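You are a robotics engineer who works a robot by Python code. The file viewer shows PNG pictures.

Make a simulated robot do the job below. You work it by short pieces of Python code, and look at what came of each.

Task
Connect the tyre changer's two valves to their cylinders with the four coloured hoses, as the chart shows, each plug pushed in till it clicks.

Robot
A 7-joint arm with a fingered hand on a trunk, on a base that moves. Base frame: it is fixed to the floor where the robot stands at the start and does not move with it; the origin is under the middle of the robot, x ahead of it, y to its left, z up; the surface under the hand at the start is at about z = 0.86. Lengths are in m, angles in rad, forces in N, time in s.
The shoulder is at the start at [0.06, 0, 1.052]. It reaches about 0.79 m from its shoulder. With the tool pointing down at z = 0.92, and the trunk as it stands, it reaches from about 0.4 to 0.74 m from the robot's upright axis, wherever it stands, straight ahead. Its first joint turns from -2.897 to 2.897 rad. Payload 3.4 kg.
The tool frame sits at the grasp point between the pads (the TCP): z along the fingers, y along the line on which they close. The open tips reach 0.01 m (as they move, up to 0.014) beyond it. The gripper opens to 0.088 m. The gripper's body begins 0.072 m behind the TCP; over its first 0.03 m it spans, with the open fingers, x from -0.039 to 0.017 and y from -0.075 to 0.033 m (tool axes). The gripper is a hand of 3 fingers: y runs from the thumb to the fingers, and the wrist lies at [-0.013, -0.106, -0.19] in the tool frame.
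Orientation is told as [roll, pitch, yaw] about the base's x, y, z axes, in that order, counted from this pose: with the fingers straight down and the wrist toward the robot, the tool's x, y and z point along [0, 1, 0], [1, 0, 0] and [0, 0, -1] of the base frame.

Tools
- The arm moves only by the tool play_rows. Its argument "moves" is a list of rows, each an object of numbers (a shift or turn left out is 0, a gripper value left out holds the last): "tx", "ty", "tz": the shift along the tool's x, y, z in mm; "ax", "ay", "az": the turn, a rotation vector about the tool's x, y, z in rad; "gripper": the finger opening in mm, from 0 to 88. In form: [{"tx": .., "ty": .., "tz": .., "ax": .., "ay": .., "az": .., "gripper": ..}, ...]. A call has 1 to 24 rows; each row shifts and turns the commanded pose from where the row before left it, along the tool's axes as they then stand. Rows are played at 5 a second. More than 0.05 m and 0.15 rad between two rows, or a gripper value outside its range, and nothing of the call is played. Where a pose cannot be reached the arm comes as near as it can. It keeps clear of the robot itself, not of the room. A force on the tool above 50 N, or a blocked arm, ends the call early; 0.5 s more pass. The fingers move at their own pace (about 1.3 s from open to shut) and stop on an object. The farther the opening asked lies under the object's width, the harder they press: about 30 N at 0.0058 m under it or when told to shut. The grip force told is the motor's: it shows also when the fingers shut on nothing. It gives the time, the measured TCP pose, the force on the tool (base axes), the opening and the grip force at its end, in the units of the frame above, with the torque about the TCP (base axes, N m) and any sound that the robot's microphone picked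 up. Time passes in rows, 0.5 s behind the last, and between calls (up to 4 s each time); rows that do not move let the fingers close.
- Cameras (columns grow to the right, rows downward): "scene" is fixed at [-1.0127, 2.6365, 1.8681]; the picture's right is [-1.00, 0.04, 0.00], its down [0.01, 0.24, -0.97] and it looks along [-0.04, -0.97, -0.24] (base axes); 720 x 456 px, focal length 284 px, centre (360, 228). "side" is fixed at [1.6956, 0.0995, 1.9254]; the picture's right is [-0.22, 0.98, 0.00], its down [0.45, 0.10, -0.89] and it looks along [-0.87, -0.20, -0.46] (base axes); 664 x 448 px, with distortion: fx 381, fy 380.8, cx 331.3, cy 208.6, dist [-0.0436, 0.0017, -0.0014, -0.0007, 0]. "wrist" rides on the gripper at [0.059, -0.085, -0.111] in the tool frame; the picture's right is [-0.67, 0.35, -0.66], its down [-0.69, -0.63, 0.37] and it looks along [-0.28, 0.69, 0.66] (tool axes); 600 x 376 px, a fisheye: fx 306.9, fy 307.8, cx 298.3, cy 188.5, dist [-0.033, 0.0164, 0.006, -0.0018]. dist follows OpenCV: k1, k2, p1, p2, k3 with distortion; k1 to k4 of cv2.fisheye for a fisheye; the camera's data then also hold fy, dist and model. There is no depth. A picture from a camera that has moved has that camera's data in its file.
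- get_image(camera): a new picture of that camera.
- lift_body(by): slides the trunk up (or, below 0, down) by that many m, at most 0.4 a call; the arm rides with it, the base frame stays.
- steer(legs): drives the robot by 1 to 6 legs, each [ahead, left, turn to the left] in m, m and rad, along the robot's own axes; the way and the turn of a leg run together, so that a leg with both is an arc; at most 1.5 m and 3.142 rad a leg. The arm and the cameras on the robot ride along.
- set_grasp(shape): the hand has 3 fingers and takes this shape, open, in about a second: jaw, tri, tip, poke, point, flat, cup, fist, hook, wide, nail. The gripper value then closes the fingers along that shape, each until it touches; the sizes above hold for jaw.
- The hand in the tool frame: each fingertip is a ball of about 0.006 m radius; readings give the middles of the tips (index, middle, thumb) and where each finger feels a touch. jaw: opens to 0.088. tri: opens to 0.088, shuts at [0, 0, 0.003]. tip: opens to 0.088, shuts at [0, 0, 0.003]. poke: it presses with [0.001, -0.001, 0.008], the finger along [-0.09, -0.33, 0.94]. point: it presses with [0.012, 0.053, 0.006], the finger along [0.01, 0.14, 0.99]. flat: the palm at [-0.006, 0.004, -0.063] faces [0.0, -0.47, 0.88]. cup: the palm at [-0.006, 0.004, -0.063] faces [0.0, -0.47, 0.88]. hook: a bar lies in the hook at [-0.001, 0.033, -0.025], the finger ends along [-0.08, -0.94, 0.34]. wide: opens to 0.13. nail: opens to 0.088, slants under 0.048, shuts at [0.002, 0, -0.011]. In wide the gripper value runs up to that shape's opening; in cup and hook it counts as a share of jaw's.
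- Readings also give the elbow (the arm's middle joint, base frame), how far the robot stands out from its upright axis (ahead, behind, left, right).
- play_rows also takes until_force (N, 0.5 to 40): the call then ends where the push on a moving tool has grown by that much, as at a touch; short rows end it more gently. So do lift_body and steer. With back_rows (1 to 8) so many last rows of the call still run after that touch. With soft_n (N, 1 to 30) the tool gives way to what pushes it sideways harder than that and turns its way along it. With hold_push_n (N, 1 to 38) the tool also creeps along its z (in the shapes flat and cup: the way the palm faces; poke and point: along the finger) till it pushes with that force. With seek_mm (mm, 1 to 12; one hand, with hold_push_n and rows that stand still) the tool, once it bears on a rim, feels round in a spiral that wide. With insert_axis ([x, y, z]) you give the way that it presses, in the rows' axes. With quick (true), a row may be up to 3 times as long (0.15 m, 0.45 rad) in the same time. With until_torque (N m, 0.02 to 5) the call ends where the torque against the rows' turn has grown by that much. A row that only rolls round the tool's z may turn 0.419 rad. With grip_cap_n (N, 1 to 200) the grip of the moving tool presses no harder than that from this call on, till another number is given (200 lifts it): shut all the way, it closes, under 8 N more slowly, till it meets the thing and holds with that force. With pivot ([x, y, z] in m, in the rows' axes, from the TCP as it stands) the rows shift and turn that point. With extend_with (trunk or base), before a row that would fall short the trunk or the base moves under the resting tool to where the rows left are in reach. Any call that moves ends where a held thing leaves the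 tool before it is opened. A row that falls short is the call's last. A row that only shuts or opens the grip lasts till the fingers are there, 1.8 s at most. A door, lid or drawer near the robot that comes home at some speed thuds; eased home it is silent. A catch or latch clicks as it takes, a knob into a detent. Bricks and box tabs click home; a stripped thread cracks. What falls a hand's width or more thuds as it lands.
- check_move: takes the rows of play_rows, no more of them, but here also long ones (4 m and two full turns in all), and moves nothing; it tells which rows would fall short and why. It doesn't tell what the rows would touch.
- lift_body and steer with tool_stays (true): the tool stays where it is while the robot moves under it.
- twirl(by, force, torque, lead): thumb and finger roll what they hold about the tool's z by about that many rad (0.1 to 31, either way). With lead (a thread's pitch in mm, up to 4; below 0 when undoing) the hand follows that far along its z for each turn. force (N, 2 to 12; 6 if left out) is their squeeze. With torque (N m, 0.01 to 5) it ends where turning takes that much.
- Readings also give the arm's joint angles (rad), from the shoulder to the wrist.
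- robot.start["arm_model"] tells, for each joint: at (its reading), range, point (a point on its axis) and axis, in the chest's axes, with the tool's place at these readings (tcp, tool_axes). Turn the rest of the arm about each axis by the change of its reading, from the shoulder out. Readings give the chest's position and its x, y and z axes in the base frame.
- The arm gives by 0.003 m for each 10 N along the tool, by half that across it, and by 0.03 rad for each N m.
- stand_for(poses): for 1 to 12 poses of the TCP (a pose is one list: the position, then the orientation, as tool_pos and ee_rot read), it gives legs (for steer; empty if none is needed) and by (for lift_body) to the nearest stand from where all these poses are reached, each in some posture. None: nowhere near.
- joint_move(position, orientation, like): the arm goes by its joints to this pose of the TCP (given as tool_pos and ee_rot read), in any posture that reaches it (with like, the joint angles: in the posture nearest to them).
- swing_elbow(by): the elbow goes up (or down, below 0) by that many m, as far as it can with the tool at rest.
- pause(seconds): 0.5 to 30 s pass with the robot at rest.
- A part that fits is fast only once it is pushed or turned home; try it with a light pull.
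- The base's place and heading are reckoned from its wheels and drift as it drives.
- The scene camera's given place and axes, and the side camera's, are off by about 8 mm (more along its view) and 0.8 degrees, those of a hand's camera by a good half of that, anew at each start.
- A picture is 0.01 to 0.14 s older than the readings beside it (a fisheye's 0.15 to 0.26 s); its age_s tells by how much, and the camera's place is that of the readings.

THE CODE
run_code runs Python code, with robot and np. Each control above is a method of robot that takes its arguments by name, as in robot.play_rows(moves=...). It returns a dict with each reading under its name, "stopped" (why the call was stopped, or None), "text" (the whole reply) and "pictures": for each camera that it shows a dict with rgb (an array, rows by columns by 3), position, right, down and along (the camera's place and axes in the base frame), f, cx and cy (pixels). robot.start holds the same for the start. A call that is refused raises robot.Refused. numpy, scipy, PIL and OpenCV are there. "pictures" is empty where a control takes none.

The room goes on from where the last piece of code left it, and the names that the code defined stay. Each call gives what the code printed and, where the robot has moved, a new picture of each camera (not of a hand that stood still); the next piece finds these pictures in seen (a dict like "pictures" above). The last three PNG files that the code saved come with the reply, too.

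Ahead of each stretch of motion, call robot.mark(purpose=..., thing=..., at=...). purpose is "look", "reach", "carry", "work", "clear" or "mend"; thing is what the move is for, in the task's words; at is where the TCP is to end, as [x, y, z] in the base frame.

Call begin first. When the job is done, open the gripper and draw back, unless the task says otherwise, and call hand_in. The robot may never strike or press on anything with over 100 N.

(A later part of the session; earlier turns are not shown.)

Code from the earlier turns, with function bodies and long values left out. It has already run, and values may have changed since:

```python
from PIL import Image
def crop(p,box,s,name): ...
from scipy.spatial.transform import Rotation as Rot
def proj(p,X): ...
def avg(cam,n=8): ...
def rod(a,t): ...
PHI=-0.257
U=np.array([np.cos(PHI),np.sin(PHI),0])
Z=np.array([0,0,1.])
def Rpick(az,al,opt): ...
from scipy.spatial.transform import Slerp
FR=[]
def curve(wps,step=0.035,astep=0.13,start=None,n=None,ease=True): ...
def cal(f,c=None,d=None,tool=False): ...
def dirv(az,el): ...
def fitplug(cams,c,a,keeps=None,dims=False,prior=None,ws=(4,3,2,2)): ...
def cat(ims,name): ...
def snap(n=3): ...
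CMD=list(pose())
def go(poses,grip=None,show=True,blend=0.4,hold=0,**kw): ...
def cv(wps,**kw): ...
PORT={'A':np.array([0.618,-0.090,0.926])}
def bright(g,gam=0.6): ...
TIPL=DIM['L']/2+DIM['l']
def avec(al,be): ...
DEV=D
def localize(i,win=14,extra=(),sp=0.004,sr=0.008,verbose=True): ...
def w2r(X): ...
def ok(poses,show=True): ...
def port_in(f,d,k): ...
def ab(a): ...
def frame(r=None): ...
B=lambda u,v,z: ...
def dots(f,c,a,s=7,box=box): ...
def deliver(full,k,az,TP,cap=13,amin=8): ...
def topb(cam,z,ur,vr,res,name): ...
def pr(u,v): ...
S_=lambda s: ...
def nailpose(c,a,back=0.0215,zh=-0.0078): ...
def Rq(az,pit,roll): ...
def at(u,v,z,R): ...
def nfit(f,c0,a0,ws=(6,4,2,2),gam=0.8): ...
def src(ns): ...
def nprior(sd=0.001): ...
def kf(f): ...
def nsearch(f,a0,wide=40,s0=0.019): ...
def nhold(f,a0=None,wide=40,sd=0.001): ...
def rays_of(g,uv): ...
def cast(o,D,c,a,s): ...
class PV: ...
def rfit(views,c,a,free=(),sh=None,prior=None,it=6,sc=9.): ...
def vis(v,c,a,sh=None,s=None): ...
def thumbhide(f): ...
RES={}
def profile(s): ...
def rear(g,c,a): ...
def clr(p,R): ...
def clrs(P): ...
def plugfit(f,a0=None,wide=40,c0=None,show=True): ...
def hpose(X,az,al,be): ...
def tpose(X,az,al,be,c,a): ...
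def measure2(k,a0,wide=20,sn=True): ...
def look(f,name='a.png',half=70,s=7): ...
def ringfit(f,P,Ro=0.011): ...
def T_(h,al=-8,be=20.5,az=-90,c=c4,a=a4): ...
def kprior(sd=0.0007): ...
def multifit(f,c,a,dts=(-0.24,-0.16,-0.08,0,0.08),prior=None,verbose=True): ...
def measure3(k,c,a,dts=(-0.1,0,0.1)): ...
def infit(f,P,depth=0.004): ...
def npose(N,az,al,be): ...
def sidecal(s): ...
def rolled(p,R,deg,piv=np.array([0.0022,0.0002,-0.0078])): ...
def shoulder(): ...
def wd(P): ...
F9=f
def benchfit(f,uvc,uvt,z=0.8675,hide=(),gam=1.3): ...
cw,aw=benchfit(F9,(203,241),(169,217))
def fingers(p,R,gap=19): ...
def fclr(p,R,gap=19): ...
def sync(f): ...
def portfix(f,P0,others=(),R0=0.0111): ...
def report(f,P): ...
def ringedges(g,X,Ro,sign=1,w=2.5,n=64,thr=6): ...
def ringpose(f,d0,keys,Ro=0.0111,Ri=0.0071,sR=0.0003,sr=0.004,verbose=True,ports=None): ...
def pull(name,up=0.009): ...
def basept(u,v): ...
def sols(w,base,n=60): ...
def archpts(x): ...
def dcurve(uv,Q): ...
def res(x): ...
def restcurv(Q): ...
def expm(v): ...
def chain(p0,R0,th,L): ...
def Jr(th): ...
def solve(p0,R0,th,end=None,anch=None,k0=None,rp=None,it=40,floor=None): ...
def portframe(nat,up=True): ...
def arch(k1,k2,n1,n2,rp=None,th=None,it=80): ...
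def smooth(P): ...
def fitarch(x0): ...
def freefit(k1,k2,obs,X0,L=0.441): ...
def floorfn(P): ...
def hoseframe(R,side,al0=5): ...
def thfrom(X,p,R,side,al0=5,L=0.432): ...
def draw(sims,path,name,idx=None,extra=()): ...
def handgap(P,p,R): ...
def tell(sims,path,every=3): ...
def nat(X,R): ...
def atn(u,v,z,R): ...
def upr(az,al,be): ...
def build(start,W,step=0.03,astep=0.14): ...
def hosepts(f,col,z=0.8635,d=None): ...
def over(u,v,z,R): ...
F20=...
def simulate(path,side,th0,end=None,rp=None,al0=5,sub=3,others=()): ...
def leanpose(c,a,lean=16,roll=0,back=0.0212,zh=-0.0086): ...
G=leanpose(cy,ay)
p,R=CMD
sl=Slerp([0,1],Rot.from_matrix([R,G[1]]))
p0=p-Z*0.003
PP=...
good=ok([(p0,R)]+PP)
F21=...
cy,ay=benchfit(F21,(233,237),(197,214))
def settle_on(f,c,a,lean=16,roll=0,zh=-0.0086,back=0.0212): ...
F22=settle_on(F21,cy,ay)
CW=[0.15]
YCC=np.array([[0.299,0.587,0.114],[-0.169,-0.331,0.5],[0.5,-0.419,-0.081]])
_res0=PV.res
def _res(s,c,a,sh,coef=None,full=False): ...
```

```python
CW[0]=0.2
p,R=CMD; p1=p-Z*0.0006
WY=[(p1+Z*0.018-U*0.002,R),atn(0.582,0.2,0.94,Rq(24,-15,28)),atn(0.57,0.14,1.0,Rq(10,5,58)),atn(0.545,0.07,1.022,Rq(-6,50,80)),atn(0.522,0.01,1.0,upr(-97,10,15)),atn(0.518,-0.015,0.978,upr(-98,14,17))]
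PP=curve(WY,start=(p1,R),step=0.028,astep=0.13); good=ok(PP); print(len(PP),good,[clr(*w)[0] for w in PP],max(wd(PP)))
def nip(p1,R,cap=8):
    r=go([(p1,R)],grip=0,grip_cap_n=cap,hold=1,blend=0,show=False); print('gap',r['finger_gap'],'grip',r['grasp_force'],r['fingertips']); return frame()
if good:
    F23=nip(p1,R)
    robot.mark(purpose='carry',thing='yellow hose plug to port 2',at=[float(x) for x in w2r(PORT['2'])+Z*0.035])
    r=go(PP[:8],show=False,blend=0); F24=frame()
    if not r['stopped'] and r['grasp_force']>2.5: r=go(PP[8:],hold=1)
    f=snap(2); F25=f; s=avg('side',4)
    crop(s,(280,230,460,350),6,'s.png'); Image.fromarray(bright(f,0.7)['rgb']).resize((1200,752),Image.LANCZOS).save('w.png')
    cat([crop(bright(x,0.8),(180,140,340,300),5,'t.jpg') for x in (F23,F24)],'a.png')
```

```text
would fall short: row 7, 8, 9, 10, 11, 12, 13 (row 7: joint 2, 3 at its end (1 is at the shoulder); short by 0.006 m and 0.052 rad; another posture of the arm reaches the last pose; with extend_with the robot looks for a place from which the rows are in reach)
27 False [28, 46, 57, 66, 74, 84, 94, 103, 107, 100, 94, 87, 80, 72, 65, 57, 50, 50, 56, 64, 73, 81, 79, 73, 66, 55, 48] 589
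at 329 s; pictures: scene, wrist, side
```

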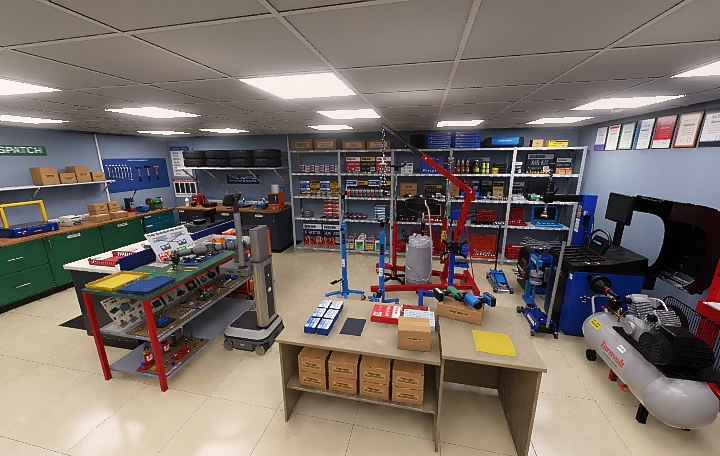

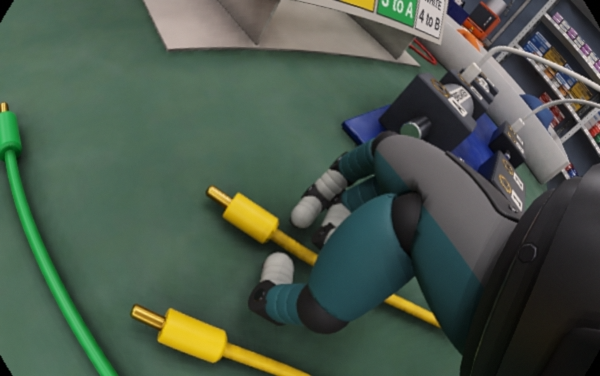

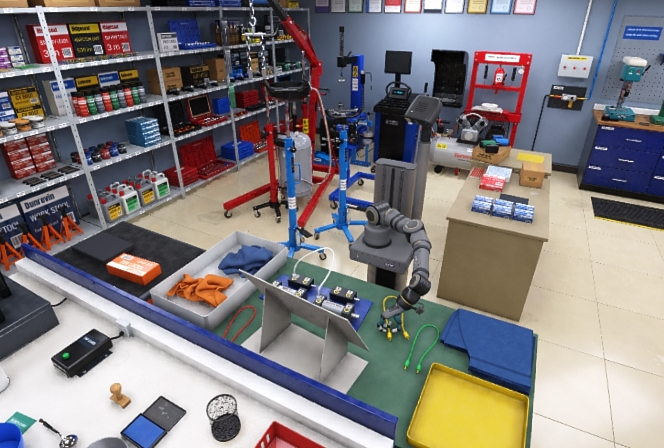

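```python
WY=[(p1+Z*0.018-U*0.002,R),atn(0.572,0.19,0.94,Rq(27,-15,25)),atn(0.548,0.125,1.0,Rq(20,3,55)),atn(0.53,0.06,1.022,Rq(2,48,78)),atn(0.518,0.008,1.0,upr(-95,10,15)),atn(0.518,-0.015,0.978,upr(-98,14,17))]
PP=curve(WY,start=(p1,R),step=0.028,astep=0.13); good=ok(PP); print(len(PP),good,[clr(*w)[0] for w in PP],max(wd(PP)))
if good:
    F23=nip(p1,R)
    robot.mark(purpose='carry',thing='yellow hose plug to port 2',at=[float(x) for x in w2r(PORT['2'])+Z*0.035])
    r=go(PP[:4],show=False,blend=0); F24=frame()
    if not r['stopped'] and r['grasp_force']>2.5: r=go(PP[4:],hold=1)
    f=snap(2); F25=f; s=avg('side',4)
    crop(s,(280,230,460,350),6,'s.png'); Image.fromarray(bright(f,0.7)['rgb']).resize((1200,752),Image.LANCZOS).save('w.png')
    cat([crop(bright(x,0.8),(180,140,340,300),5,'t.jpg') for x in (F23,F24)],'a.png')
```

```text
26 True [29, 47, 60, 71, 82, 93, 101, 102, 97, 93, 92, 89, 81, 72, 63, 53, 52, 59, 66, 75, 83, 83, 76, 69, 56, 48] 540
at [0.6356 0.0742 0.8591] off mm [ 0.2 -0.2  0.4] rot [-0.002  0.001  0.002]
gap 0.0001 grip 8.0 [[0.0032, 0.0037, -0.0103], [-0.0078, -0.003, -0.0446], [0.0026, -0.01, -0.0116]]
at [0.6076 0.0381 0.9294] off mm [ 0.3 -0.7  2.4] rot [ 0.001  0.002 -0.   ]
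time_s: 336.9
contact_force: [-0.5, -0.9, 0.7]
moment: [0.02, -0.03, -0.02]
finger_gap: 0.0001
grasp_force: 8.5
fingertips: [[0.0032, 0.0037, -0.0103], [-0.0067, -0.0013, -0.049], [0.0034, -0.01, -0.0111]]
joint angles: [1.983, -0.864, 2.204, 1.679, -0.714, 0.89, 0.307]
elbow: [0.2056, 0.1041, 1.207]
at [ 0.4995 -0.1557  0.9794] off mm [ 0.6 -0.9  1. ] rot [0.001 0.003 0.008]
at 337 s; pictures: scene, wrist, side, s.png, w.png, a.png
```

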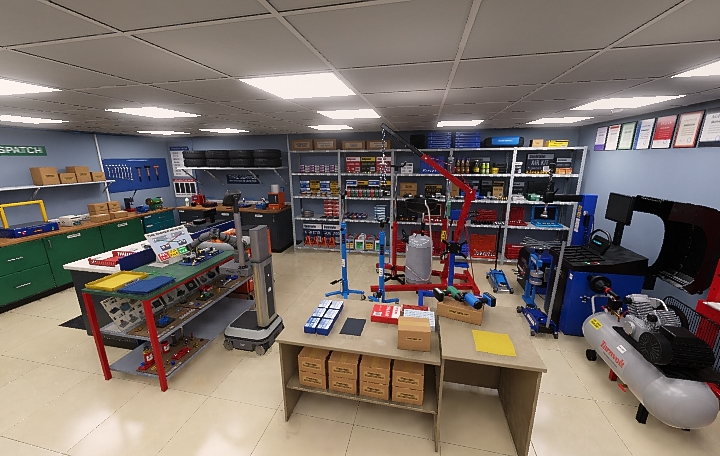

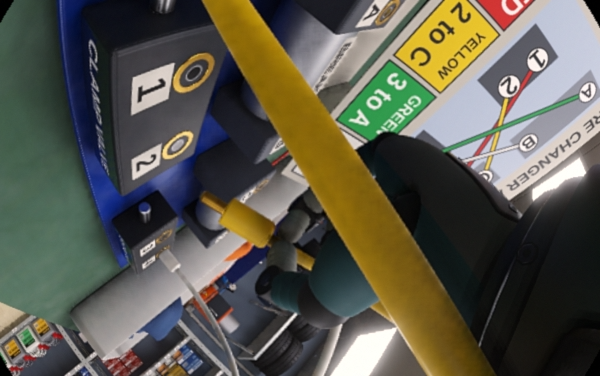

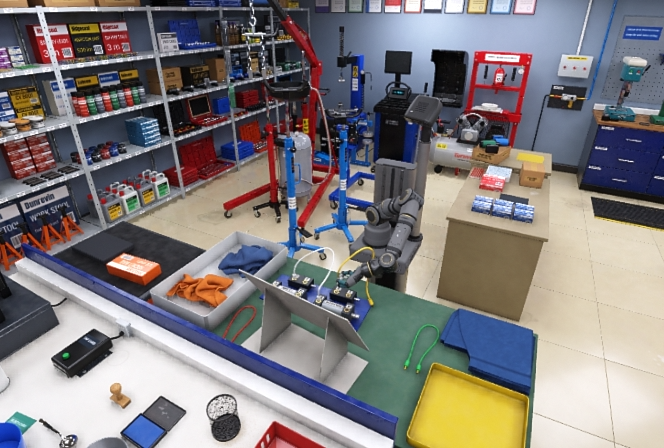

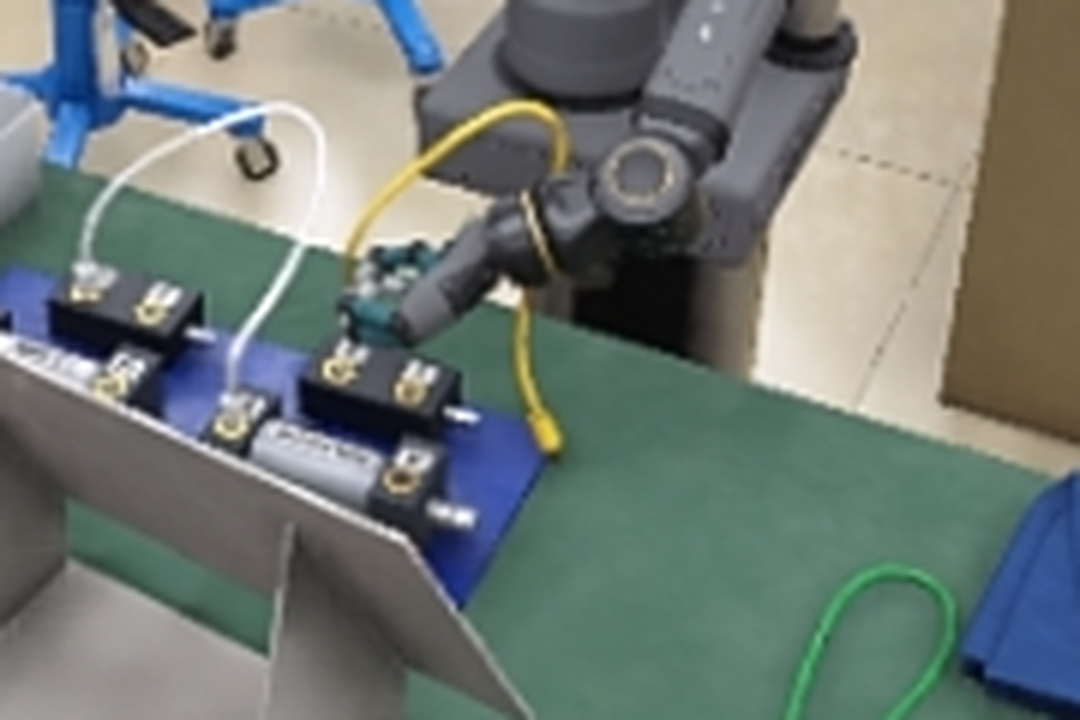

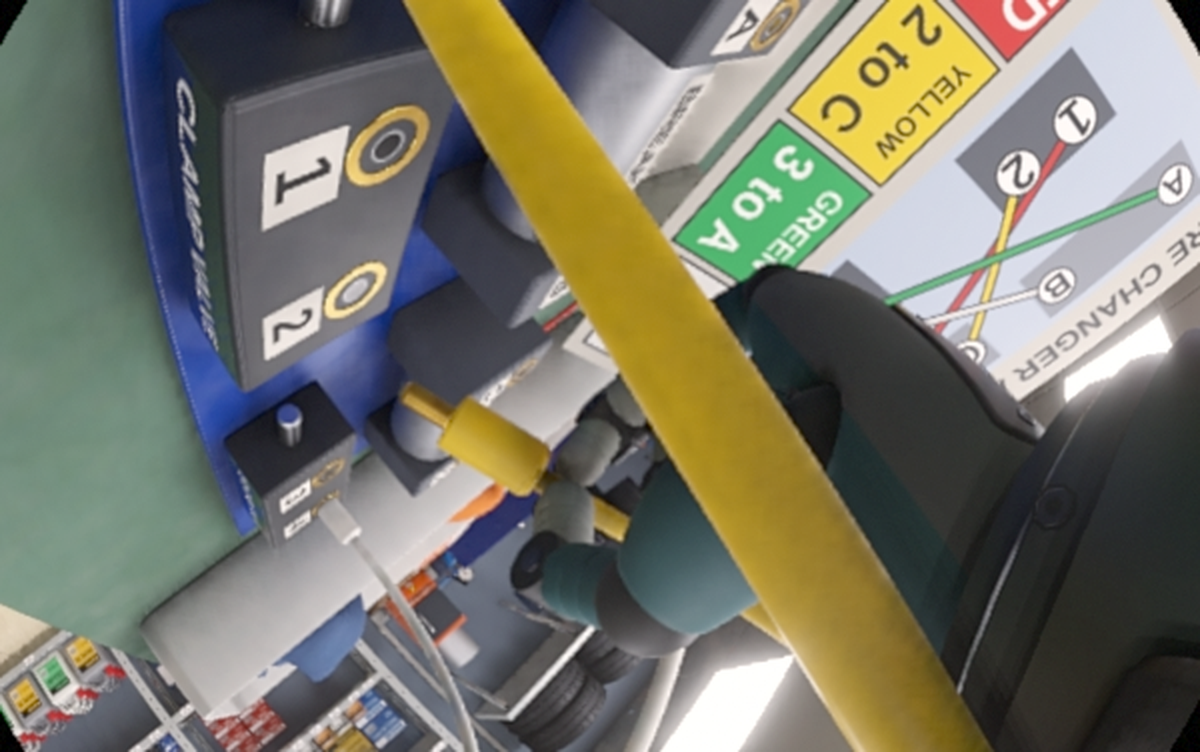

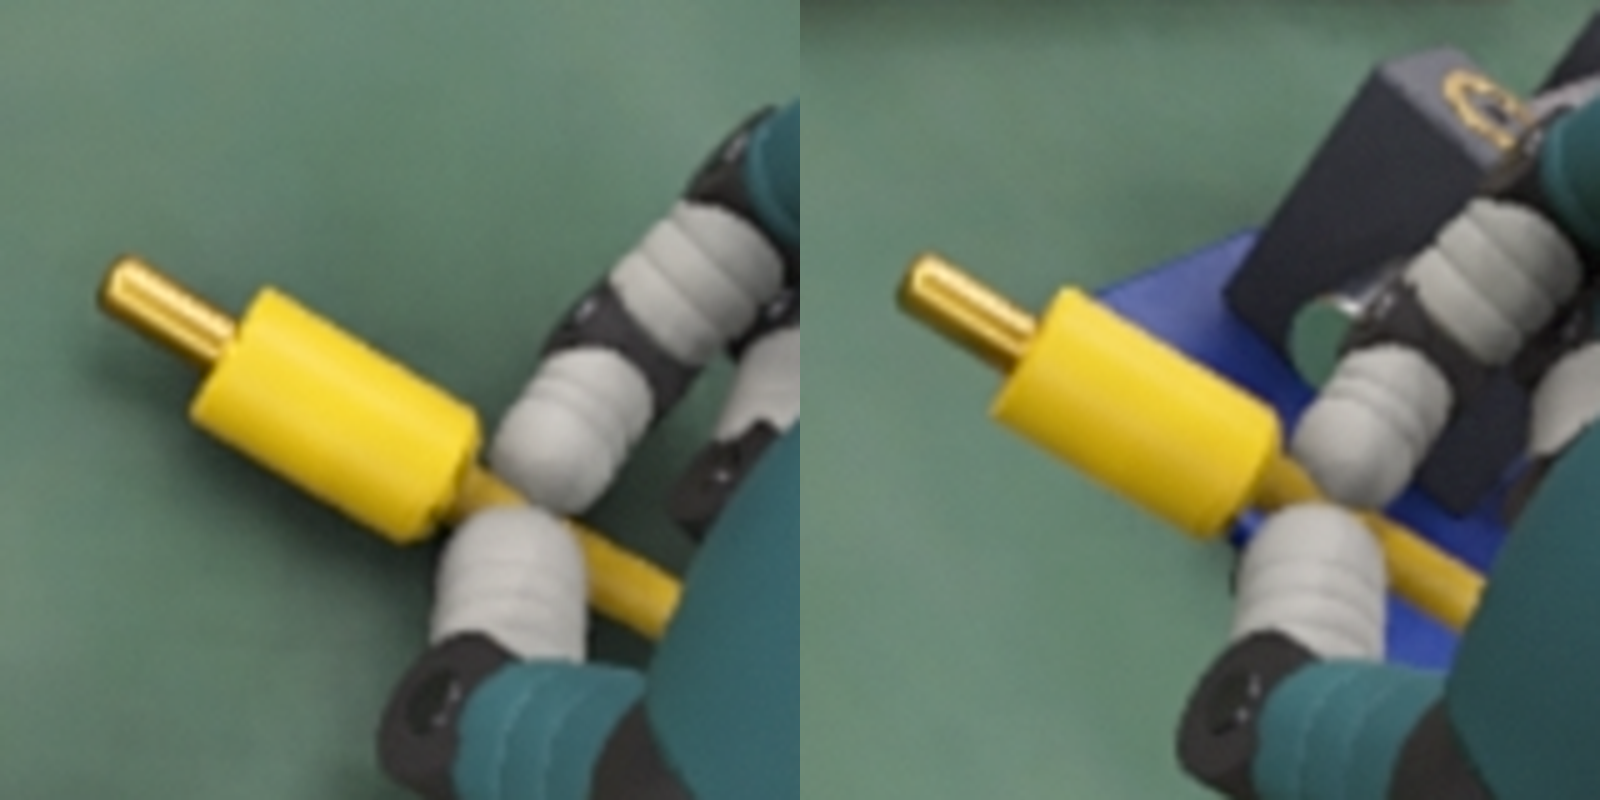

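```python
def idx(f): return [i for i,x in enumerate(FR) if x is f][0]
def gauge(f,k,a0,rings,wide=20,dts=(-0.12,0,0.12),d0=None,loc=True):
    c,a=nsearch(f,a0,wide); c,a=multifit(f,c,a,dts)
    d=localize(idx(f)) if loc else d0
    if rings: d=ringpose(f,d,rings,Ro=0.01066,sR=0.0001)
    f['d']=d; f['P']=port_in(f,d,k); report(f,f['P']); return c,a,f['P']
c,a,P=gauge(F25,'2',avec(15,5),'12',30); cat(vis(F25['v'],c,a),'b.png')
print(np.round((port_in(F25,DEV[idx(F25)],'2')-P)*1000,1))
al,be=ab(a)
for az in (-100,-90):
    print(az,clr(*tpose(P,az,al,be,c,a)),clr(*tpose(P-Z*0.013,az,al,be,c,a)))
```

```text
search [14.  -3.  19.5 -0.5  0.5] 32.5
   -0.12 k [-2.8 -6.6] [15.1 -2.6] cost 0.2263 tip [45.6 -4.8  4.9]
   0 k [-2.6 -6.4] [13. -4.] cost 0.2239 tip [45.9 -5.7  3.5]
   0.12 k [-2.5 -6.2] [12.5 -4.3] cost 0.2244 tip [46.  -5.8  3.3]
localized 444 inl 432 med px 0.18 dev [ 0.9  3.7  3.5 -6.6  1.   2.3] sd [0.1 0.3 0.2 0.6 0.8 1.1] extra []
dev [ 1.   4.1  3.7 -2.1 -0.1 13. ] Ro 10.53 Ri 7.38 bias 0.89 rms 0.18 ranges [np.float64(133.9), np.float64(170.8)] sd [0.27 0.27 0.22 2.47 2.86 2.48 0.06]
tip-port: along sight -17.5 across -5.5 up 35.4 axis [-0.359  0.04  -0.932]
[0.2 0.7 0.2]
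-100 (25, 'cam', 'plate') (13, 'cam', 'plate')
-90 (29, 'cam', 'bench') (16, 'cam', 'bench')
at 337 s; pictures: b.png
```

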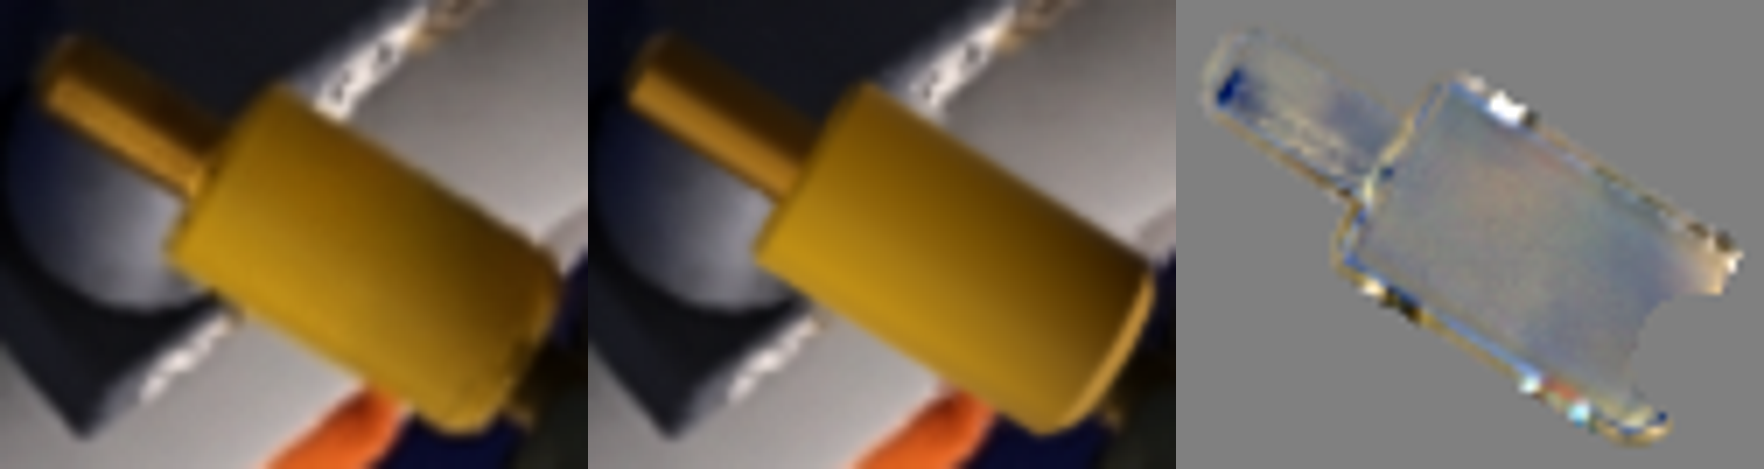

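```python
def approach(f,P,az,al,be,h=0.009,c=None,a=None,step=0.012):
    sync(f); c,a=(f['plug'] if c is None else (c,a)); T=tpose(P+Z*h,az,al,be,c,a); sl=Slerp([0,1],Rot.from_matrix([CMD[1],T[1]]))
    tip0=CMD[0]+CMD[1]@(c+a*TIPL); tm=P+Z*(h+0.45*(tip0[2]-P[2]-h))+(tip0-P)*[.2,.2,0]; Rm=sl(0.75).as_matrix()
    PP=cv([(tm-Rm@(c+a*TIPL),Rm),T],step=step,astep=0.08); good=ok(PP); print(len(PP),good,[clr(*w)[0] for w in PP])
    if good: r=go(PP,hold=1)
    return snap(2)
F26=approach(F25,P,-97,17,1)
c,a,P=gauge(F26,'2',a,'12',12); cat(vis(F26['v'],c,a),'b.png'); look(F26)
print(np.round((port_in(F26,DEV[idx(F26)],'2')-P)*1000,1))
```

```text
5 True [49, 47, 44, 40, 36]
time_s: 338.4
contact_force: [-0.3, -0.2, -0.9]
moment: [0.0, -0.02, 0.02]
finger_gap: 0.0001
grasp_force: 8.1
fingertips: [[0.0032, 0.0037, -0.0103], [-0.0067, -0.0013, -0.049], [0.0034, -0.01, -0.0111]]
joint angles: [1.908, -1.038, 2.1, 1.742, -0.707, 0.796, 0.686]
elbow: [0.207, 0.1325, 1.1695]
at [ 0.4968 -0.1701  0.9563] off mm [ 0.8 -0.3  0.2] rot [ 0.003  0.001 -0.002]
search [21.   2.  19.   0.   0.5] 31.2
   -0.12 k [-2.7 -6.5] [15.9 -1. ] cost 0.1508 tip [45.2 -3.4  5.5]
   0 k [-1.9 -5.2] [12.3 -3.3] cost 0.1459 tip [45.8 -4.4  4.2]
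   0.12 k [-1.9 -5.3] [12.4 -3.3] cost 0.1466 tip [45.9 -4.4  4.2]
localized 413 inl 409 med px 0.16 dev [-0.1  2.6  0.4 -2.   1.1  1.3] sd [0.2 0.2 0.2 0.6 0.7 0.9] extra []
dev [ 0.2  4.5  1.3 -2.9  5.1 18. ] Ro 10.61 Ri 7.50 bias 0.81 rms 0.21 ranges [np.float64(101.6), np.float64(143.6)] sd [0.17 0.42 0.11 1.6  2.15 2.96 0.06]
tip-port: along sight 0.8 across 0.4 up 6.8 axis [-0.067  0.093 -0.993]
[-0.1  1.8  0.9]
at 339 s; pictures: scene, wrist, side, b.png, a.png
```

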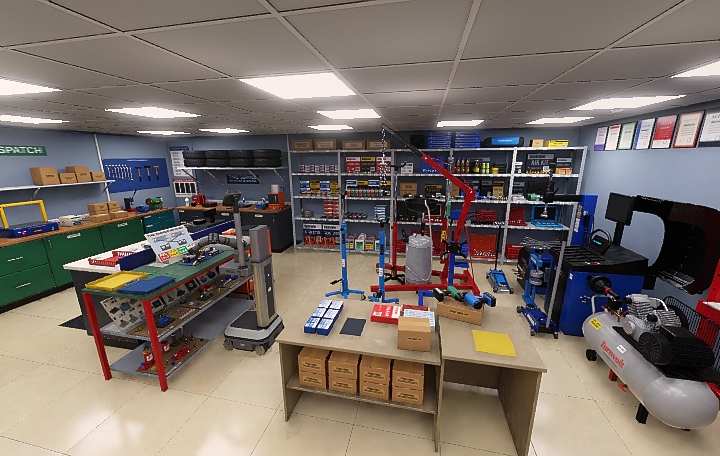

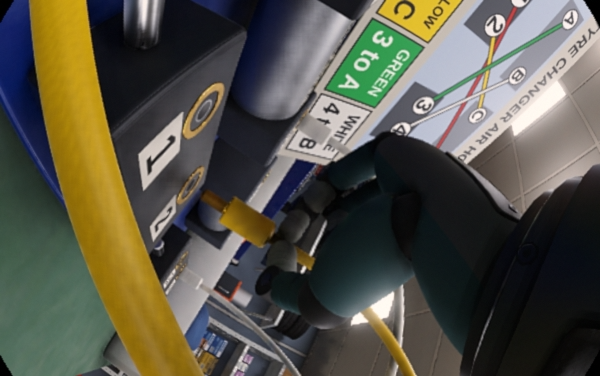

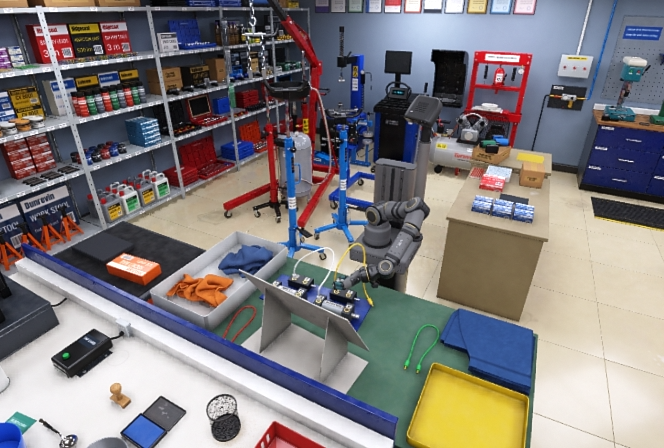

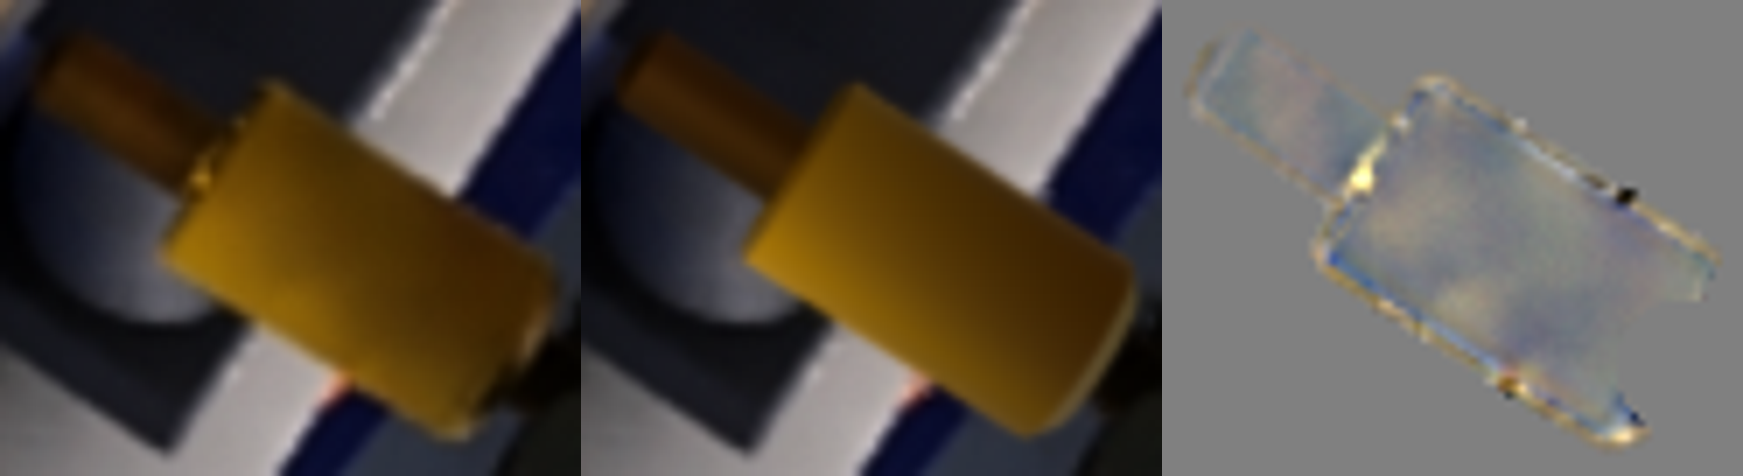

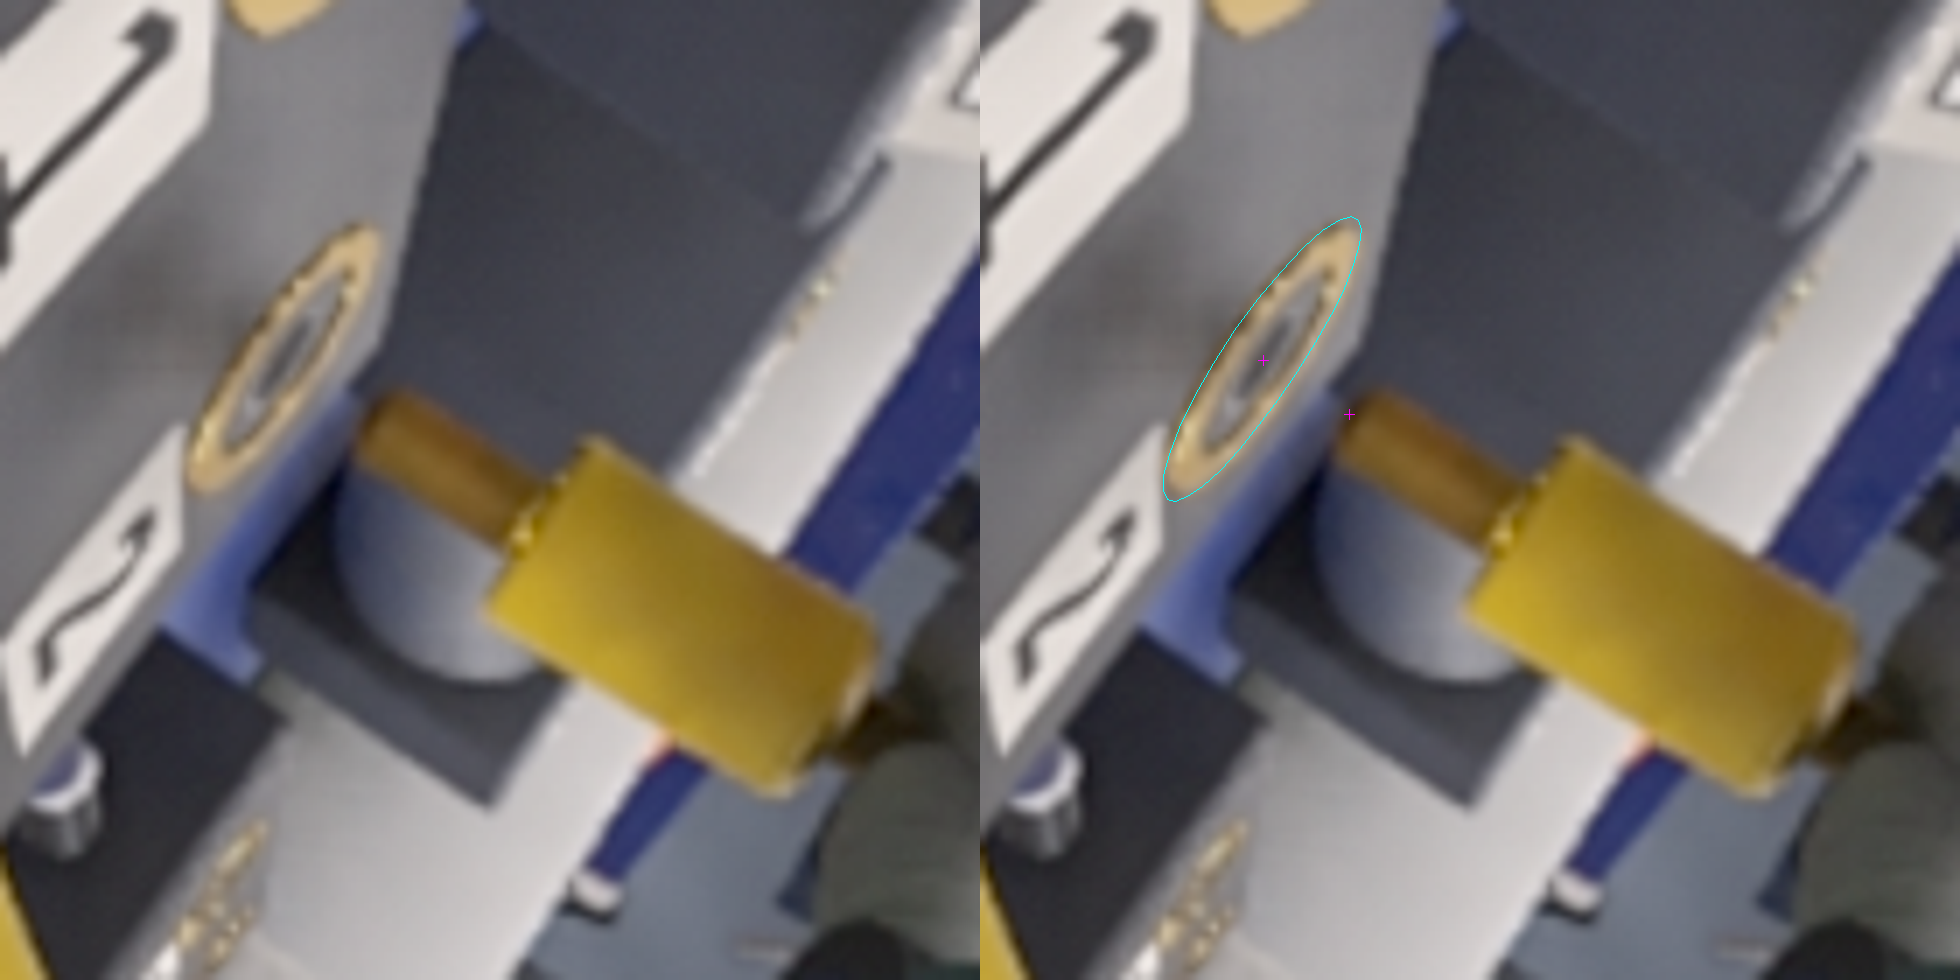

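```python
def enter(f,P,az,al,be,name,along=0.0,hs=(0.004,0.002,0.0,-0.002,-0.004),uf=3):
    sync(f); c,a=f['plug']; Pe=P+f['los']*along*1e-3; R1=upr(az,al,be); sl=Slerp([0,1],Rot.from_matrix([CMD[1],R1])); tip0=CMD[0]+CMD[1]@(c+a*TIPL)
    PP=[]; 
    if tip0[2]-P[2]>0.0075 or np.linalg.norm((tip0-Pe)[:2])>0.002 or Rot.from_matrix(R1@CMD[1].T).magnitude()>0.06:
        Rm=sl(0.55).as_matrix(); PP.append(((tip0+Pe+Z*hs[0])/2-Rm@(c+a*TIPL),Rm))
    PP+=[(Pe+Z*h-R1@(c+a*TIPL),R1) for h in hs]; print('clear',clr(*PP[-1]),clr(PP[-1][0]-Z*0.009,R1))
    robot.mark(purpose='work',thing=name,at=[float(x) for x in PP[-1][0]-Z*0.008])
    r=go(PP,until_force=uf); return snap(2)
F27=enter(F26,P,-97,14.5,-1.5,'yellow hose plug into port 2',along=0.2)
crop(bright(F27,0.6),(165,140,305,270),7,'a.png')
```

```text
clear (30, 'fing', 'cAB') (23, 'thumb', 'v12')
time_s: 340.9
contact_force: [0.1, 0.8, 1.7]
moment: [0.02, -0.02, -0.01]
finger_gap: 0.0001
grasp_force: 8.2
fingertips: [[0.0032, 0.0037, -0.0103], [-0.0067, -0.0013, -0.049], [0.0034, -0.01, -0.0111]]
joint angles: [1.887, -1.115, 2.094, 1.735, -0.703, 0.822, 0.747]
elbow: [0.21, 0.1453, 1.1536]
stopped in row 6: the force on the tool changed by as much as was asked; the commanded pose now lies on the row's line, as far along as the tool got
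at [ 0.494  -0.1665  0.9484] off mm [-1.2  0.3  2.2] rot [-0.001  0.002 -0.004]
at 341 s; pictures: scene, wrist, side, a.png
```

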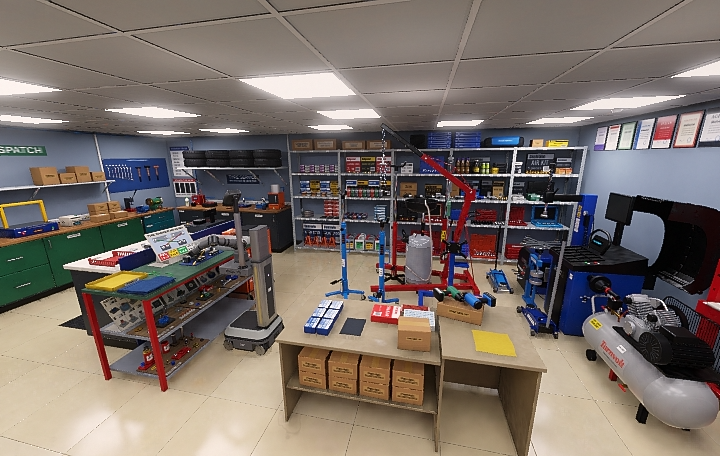

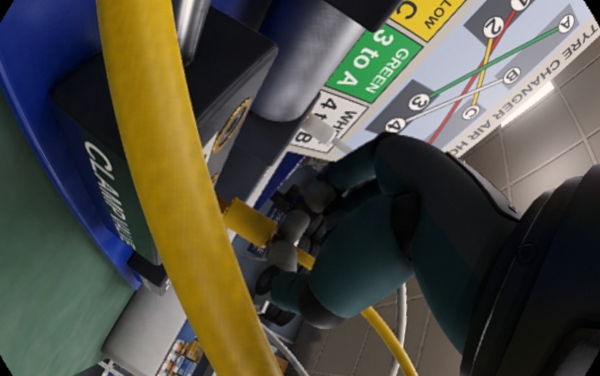

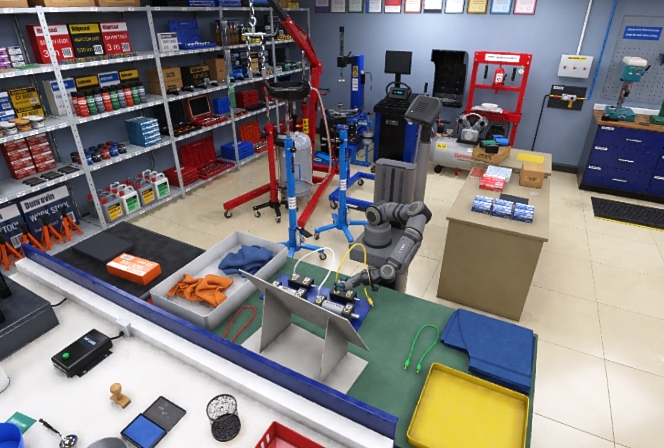

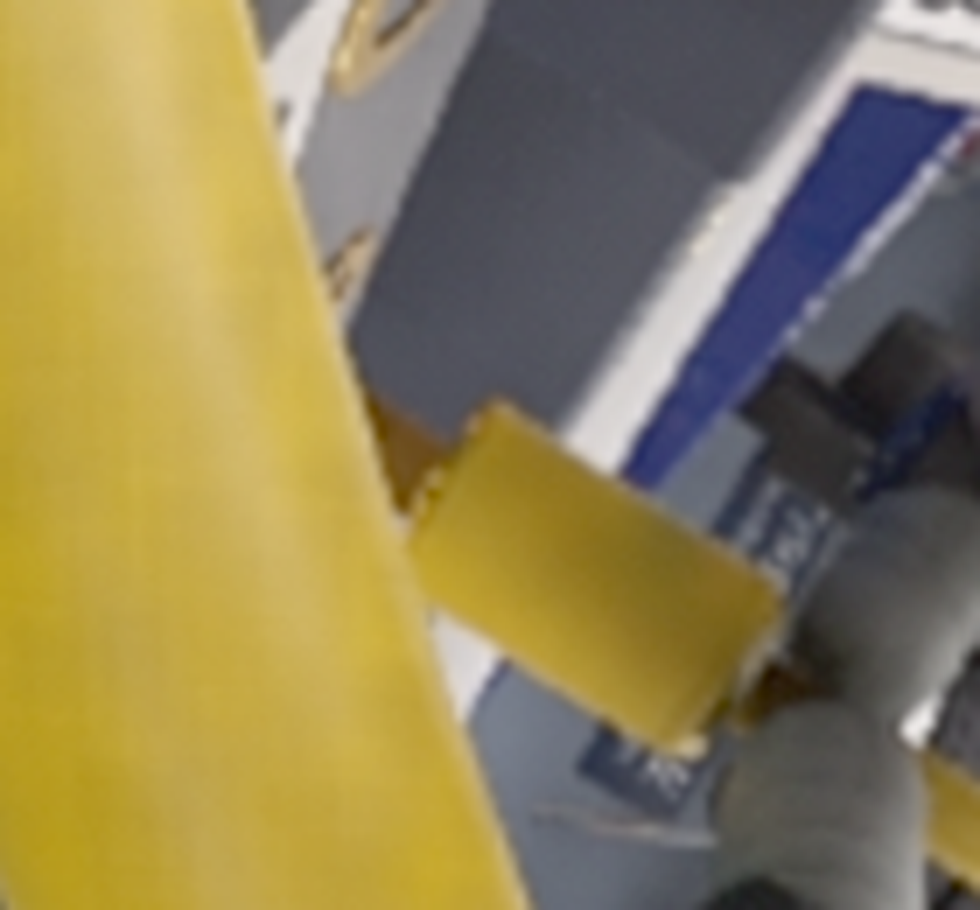

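```python
def depth_now(f,f0,k,rings='',hide=()):
    d=localize(idx(f)); P1=port_in(f,d,k)+(f0['P']-port_in(f0,DEV[idx(f0)],k)); Ps=[P1]
    if rings: Ps.append(port_in(f,ringpose(f,np.r_[d[:3]+f0['d'][:3]-DEV[idx(f0)][:3],d[3:]],rings,Ro=0.01061,sR=0.00005),k))
    g=cal(f,tool=True); c,a=f0['plug']
    for j in range(2):
        v=PV(g,c,a,hide=thumbhide(f)+rear(g,c,a)+[(proj(g,c+a*t),11) for t in (0.018,0.021,0.024,0.027)]+list(hide),sig=0.6,gam=1.3); c,a,sh,sd,rms=rfit([v],c,a,it=6,prior=lambda c_,a_:np.r_[(c_-f0['plug'][0])/0.001,(a_-f0['plug'][1])/0.04])
    f['plug']=(c,a); f['v']=v; print(np.round(c*1000,1),ab(a))
    for P in Ps: report(f,P)
    f['P']=Ps[-1]
depth_now(F27,F26,'2','1',hide=[((203,208),22),((210,228),14)]); cat(vis(F27['v'],*F27['plug']),'b.png'); look(F27)
```

```text
localized 392 inl 390 med px 0.17 dev [-0.   2.1  1.4 -3.   1.7  5.2] sd [0.2 0.2 0.2 0.6 0.7 0.9] extra []
dev [-1.7  5.4  1.9  3.   2.9  3.8] Ro 10.61 Ri 7.79 bias 0.77 rms 0.25 ranges [np.float64(101.1)] sd [0.59 0.78 0.19 2.32 2.32 7.99 0.05]
[20.8 -2.8 -1.1] [12.4 -2.8]
tip-port: along sight 0.7 across -1.0 up -0.2 axis [-0.019  0.039 -0.999]
tip-port: along sight -1.4 across -2.2 up -0.5 axis [-0.019  0.039 -0.999]
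at 341 s; pictures: b.png, a.png
```

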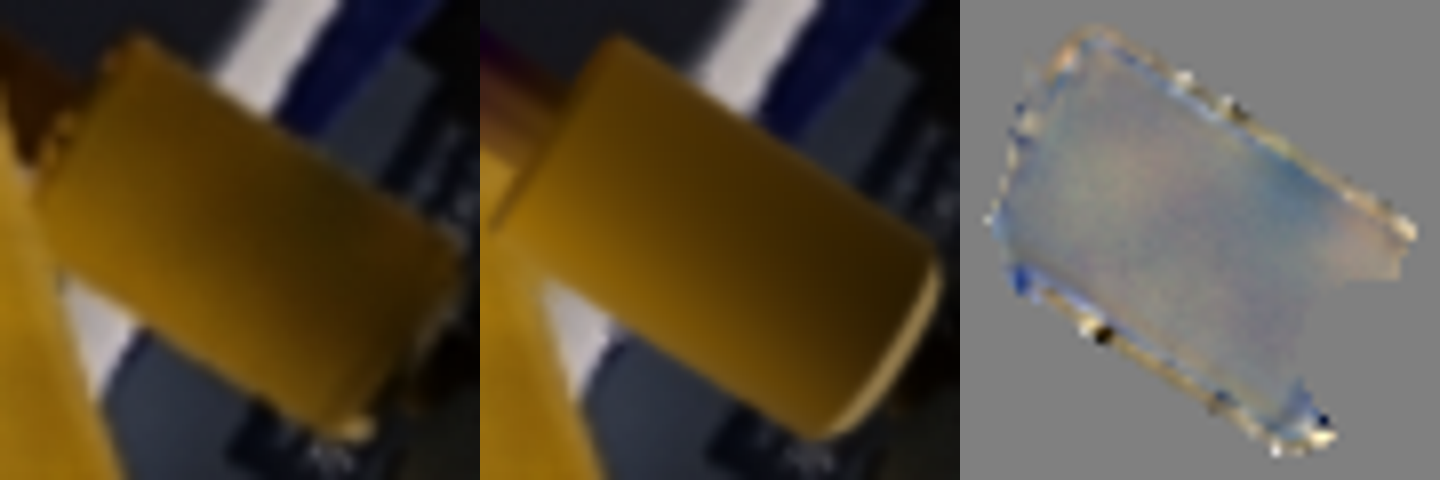

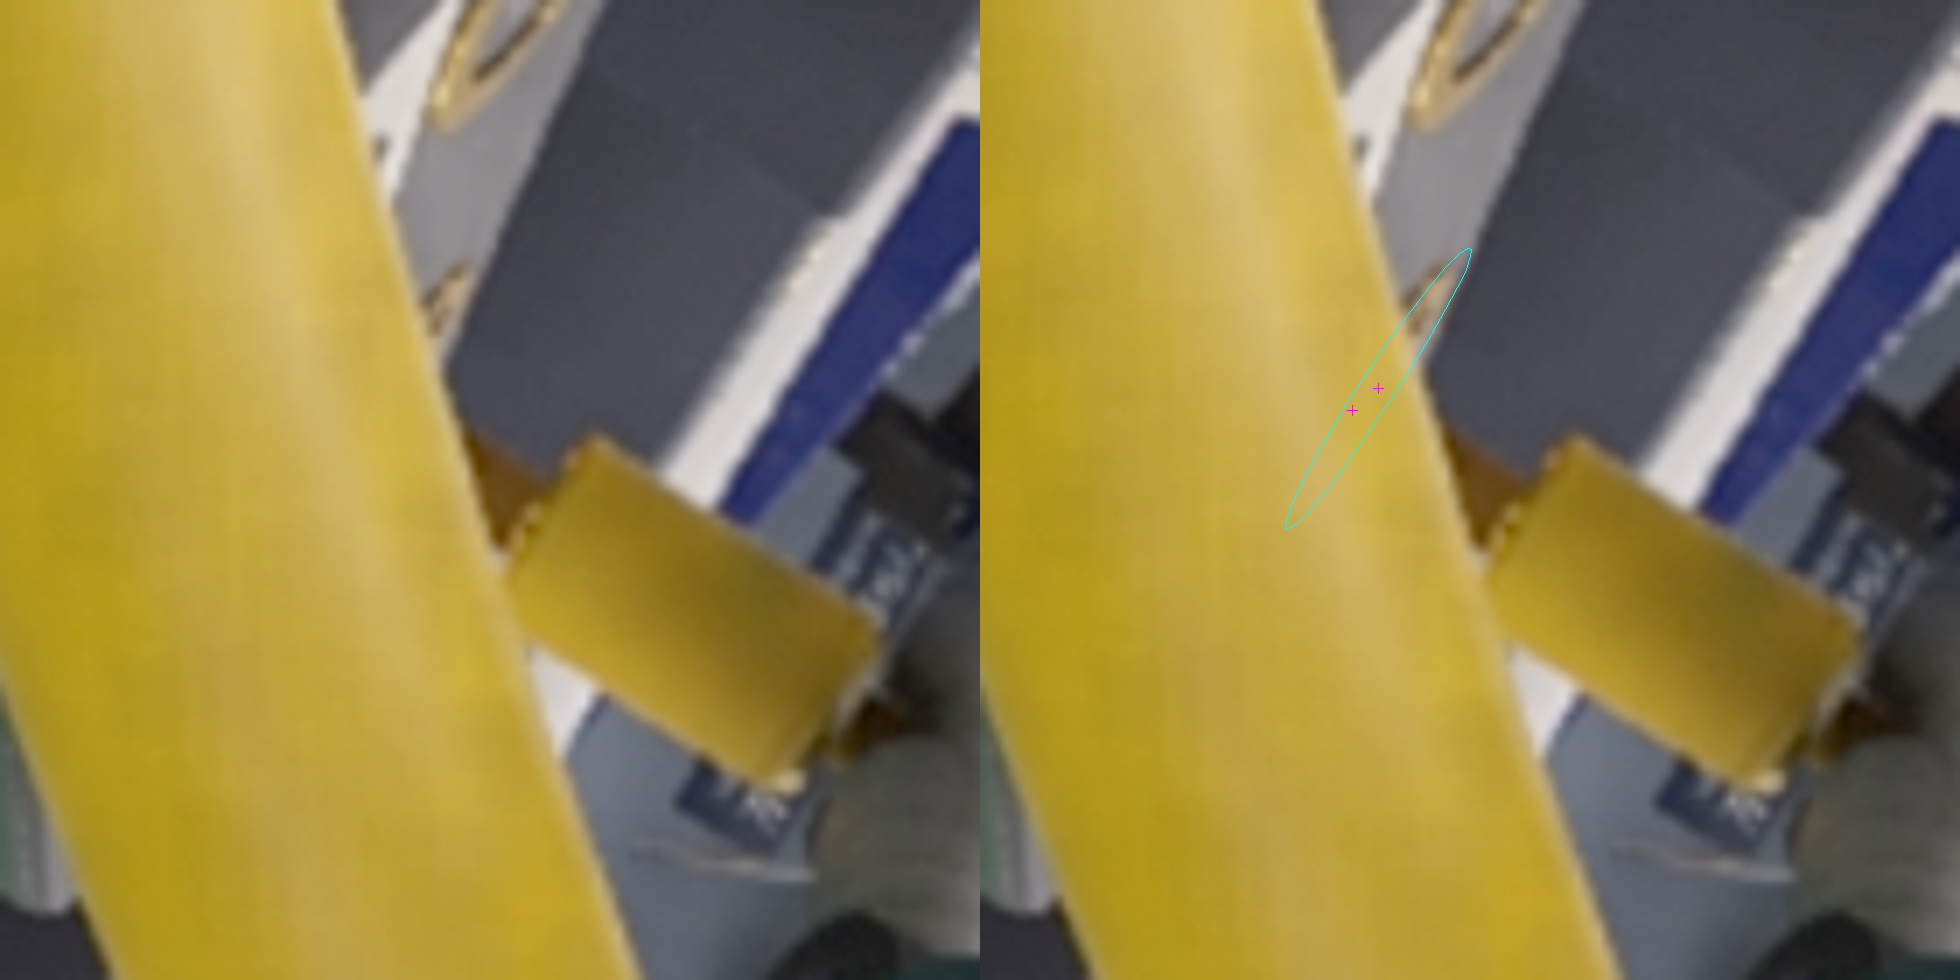

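```python
sync(F27); p,R=CMD; lo=F27['los']; ac=np.cross(Z,lo); q=p+ac*0.0011-lo*0.0003
PP=[(p+Z*0.0012+ac*0.0004,R),(q+Z*0.0012,R),(q,R),(q-Z*0.0012,R),(q-Z*0.0018-lo*0.0018,R),(q-Z*0.0022+ac*0.0015,R),(q-Z*0.0026+lo*0.0015,R),(q-Z*0.0032,R)]
r=go(PP,until_force=6,hold=1)
F28=snap(2); depth_now(F28,F26,'2','1',hide=[((203,208),22),((210,228),14)]); look(F28)
```

```text
time_s: 343.8
contact_force: [0.1, -0.6, 3.9]
moment: [0.02, -0.03, -0.01]
finger_gap: 0.0001
grasp_force: 7.8
fingertips: [[0.0043, 0.0037, -0.0095], [-0.0067, -0.0013, -0.049], [0.0034, -0.01, -0.0111]]
joint angles: [1.888, -1.121, 2.094, 1.728, -0.7, 0.822, 0.744]
elbow: [0.2098, 0.1431, 1.1528]
stopped in row 9: the force on the tool changed by as much as was asked; the commanded pose now lies on the row's line, as far along as the tool got
at [ 0.4962 -0.1657  0.9499] off mm [1.2 0.3 4.7] rot [-0.002 -0.     0.003]
localized 394 inl 387 med px 0.19 dev [-1.3  1.3 -0.9 -0.6  1.5  2.2] sd [0.2 0.2 0.2 0.6 0.7 0.9] extra []
dev [-2.5  4.5 -0.1  1.9  4.6  3.8] Ro 10.61 Ri 7.57 bias 0.63 rms 0.24 ranges [np.float64(100.5)] sd [0.58 0.78 0.18 2.31 2.32 7.99 0.05]
[20.  -3.3 -1.6] [12.1 -5. ]
tip-port: along sight -0.4 across -1.0 up -0.1 axis [-0.056  0.046 -0.997]
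tip-port: along sight -2.2 across -2.0 up -0.2 axis [-0.056  0.046 -0.997]
at 344 s; pictures: scene, wrist, side, a.png
```

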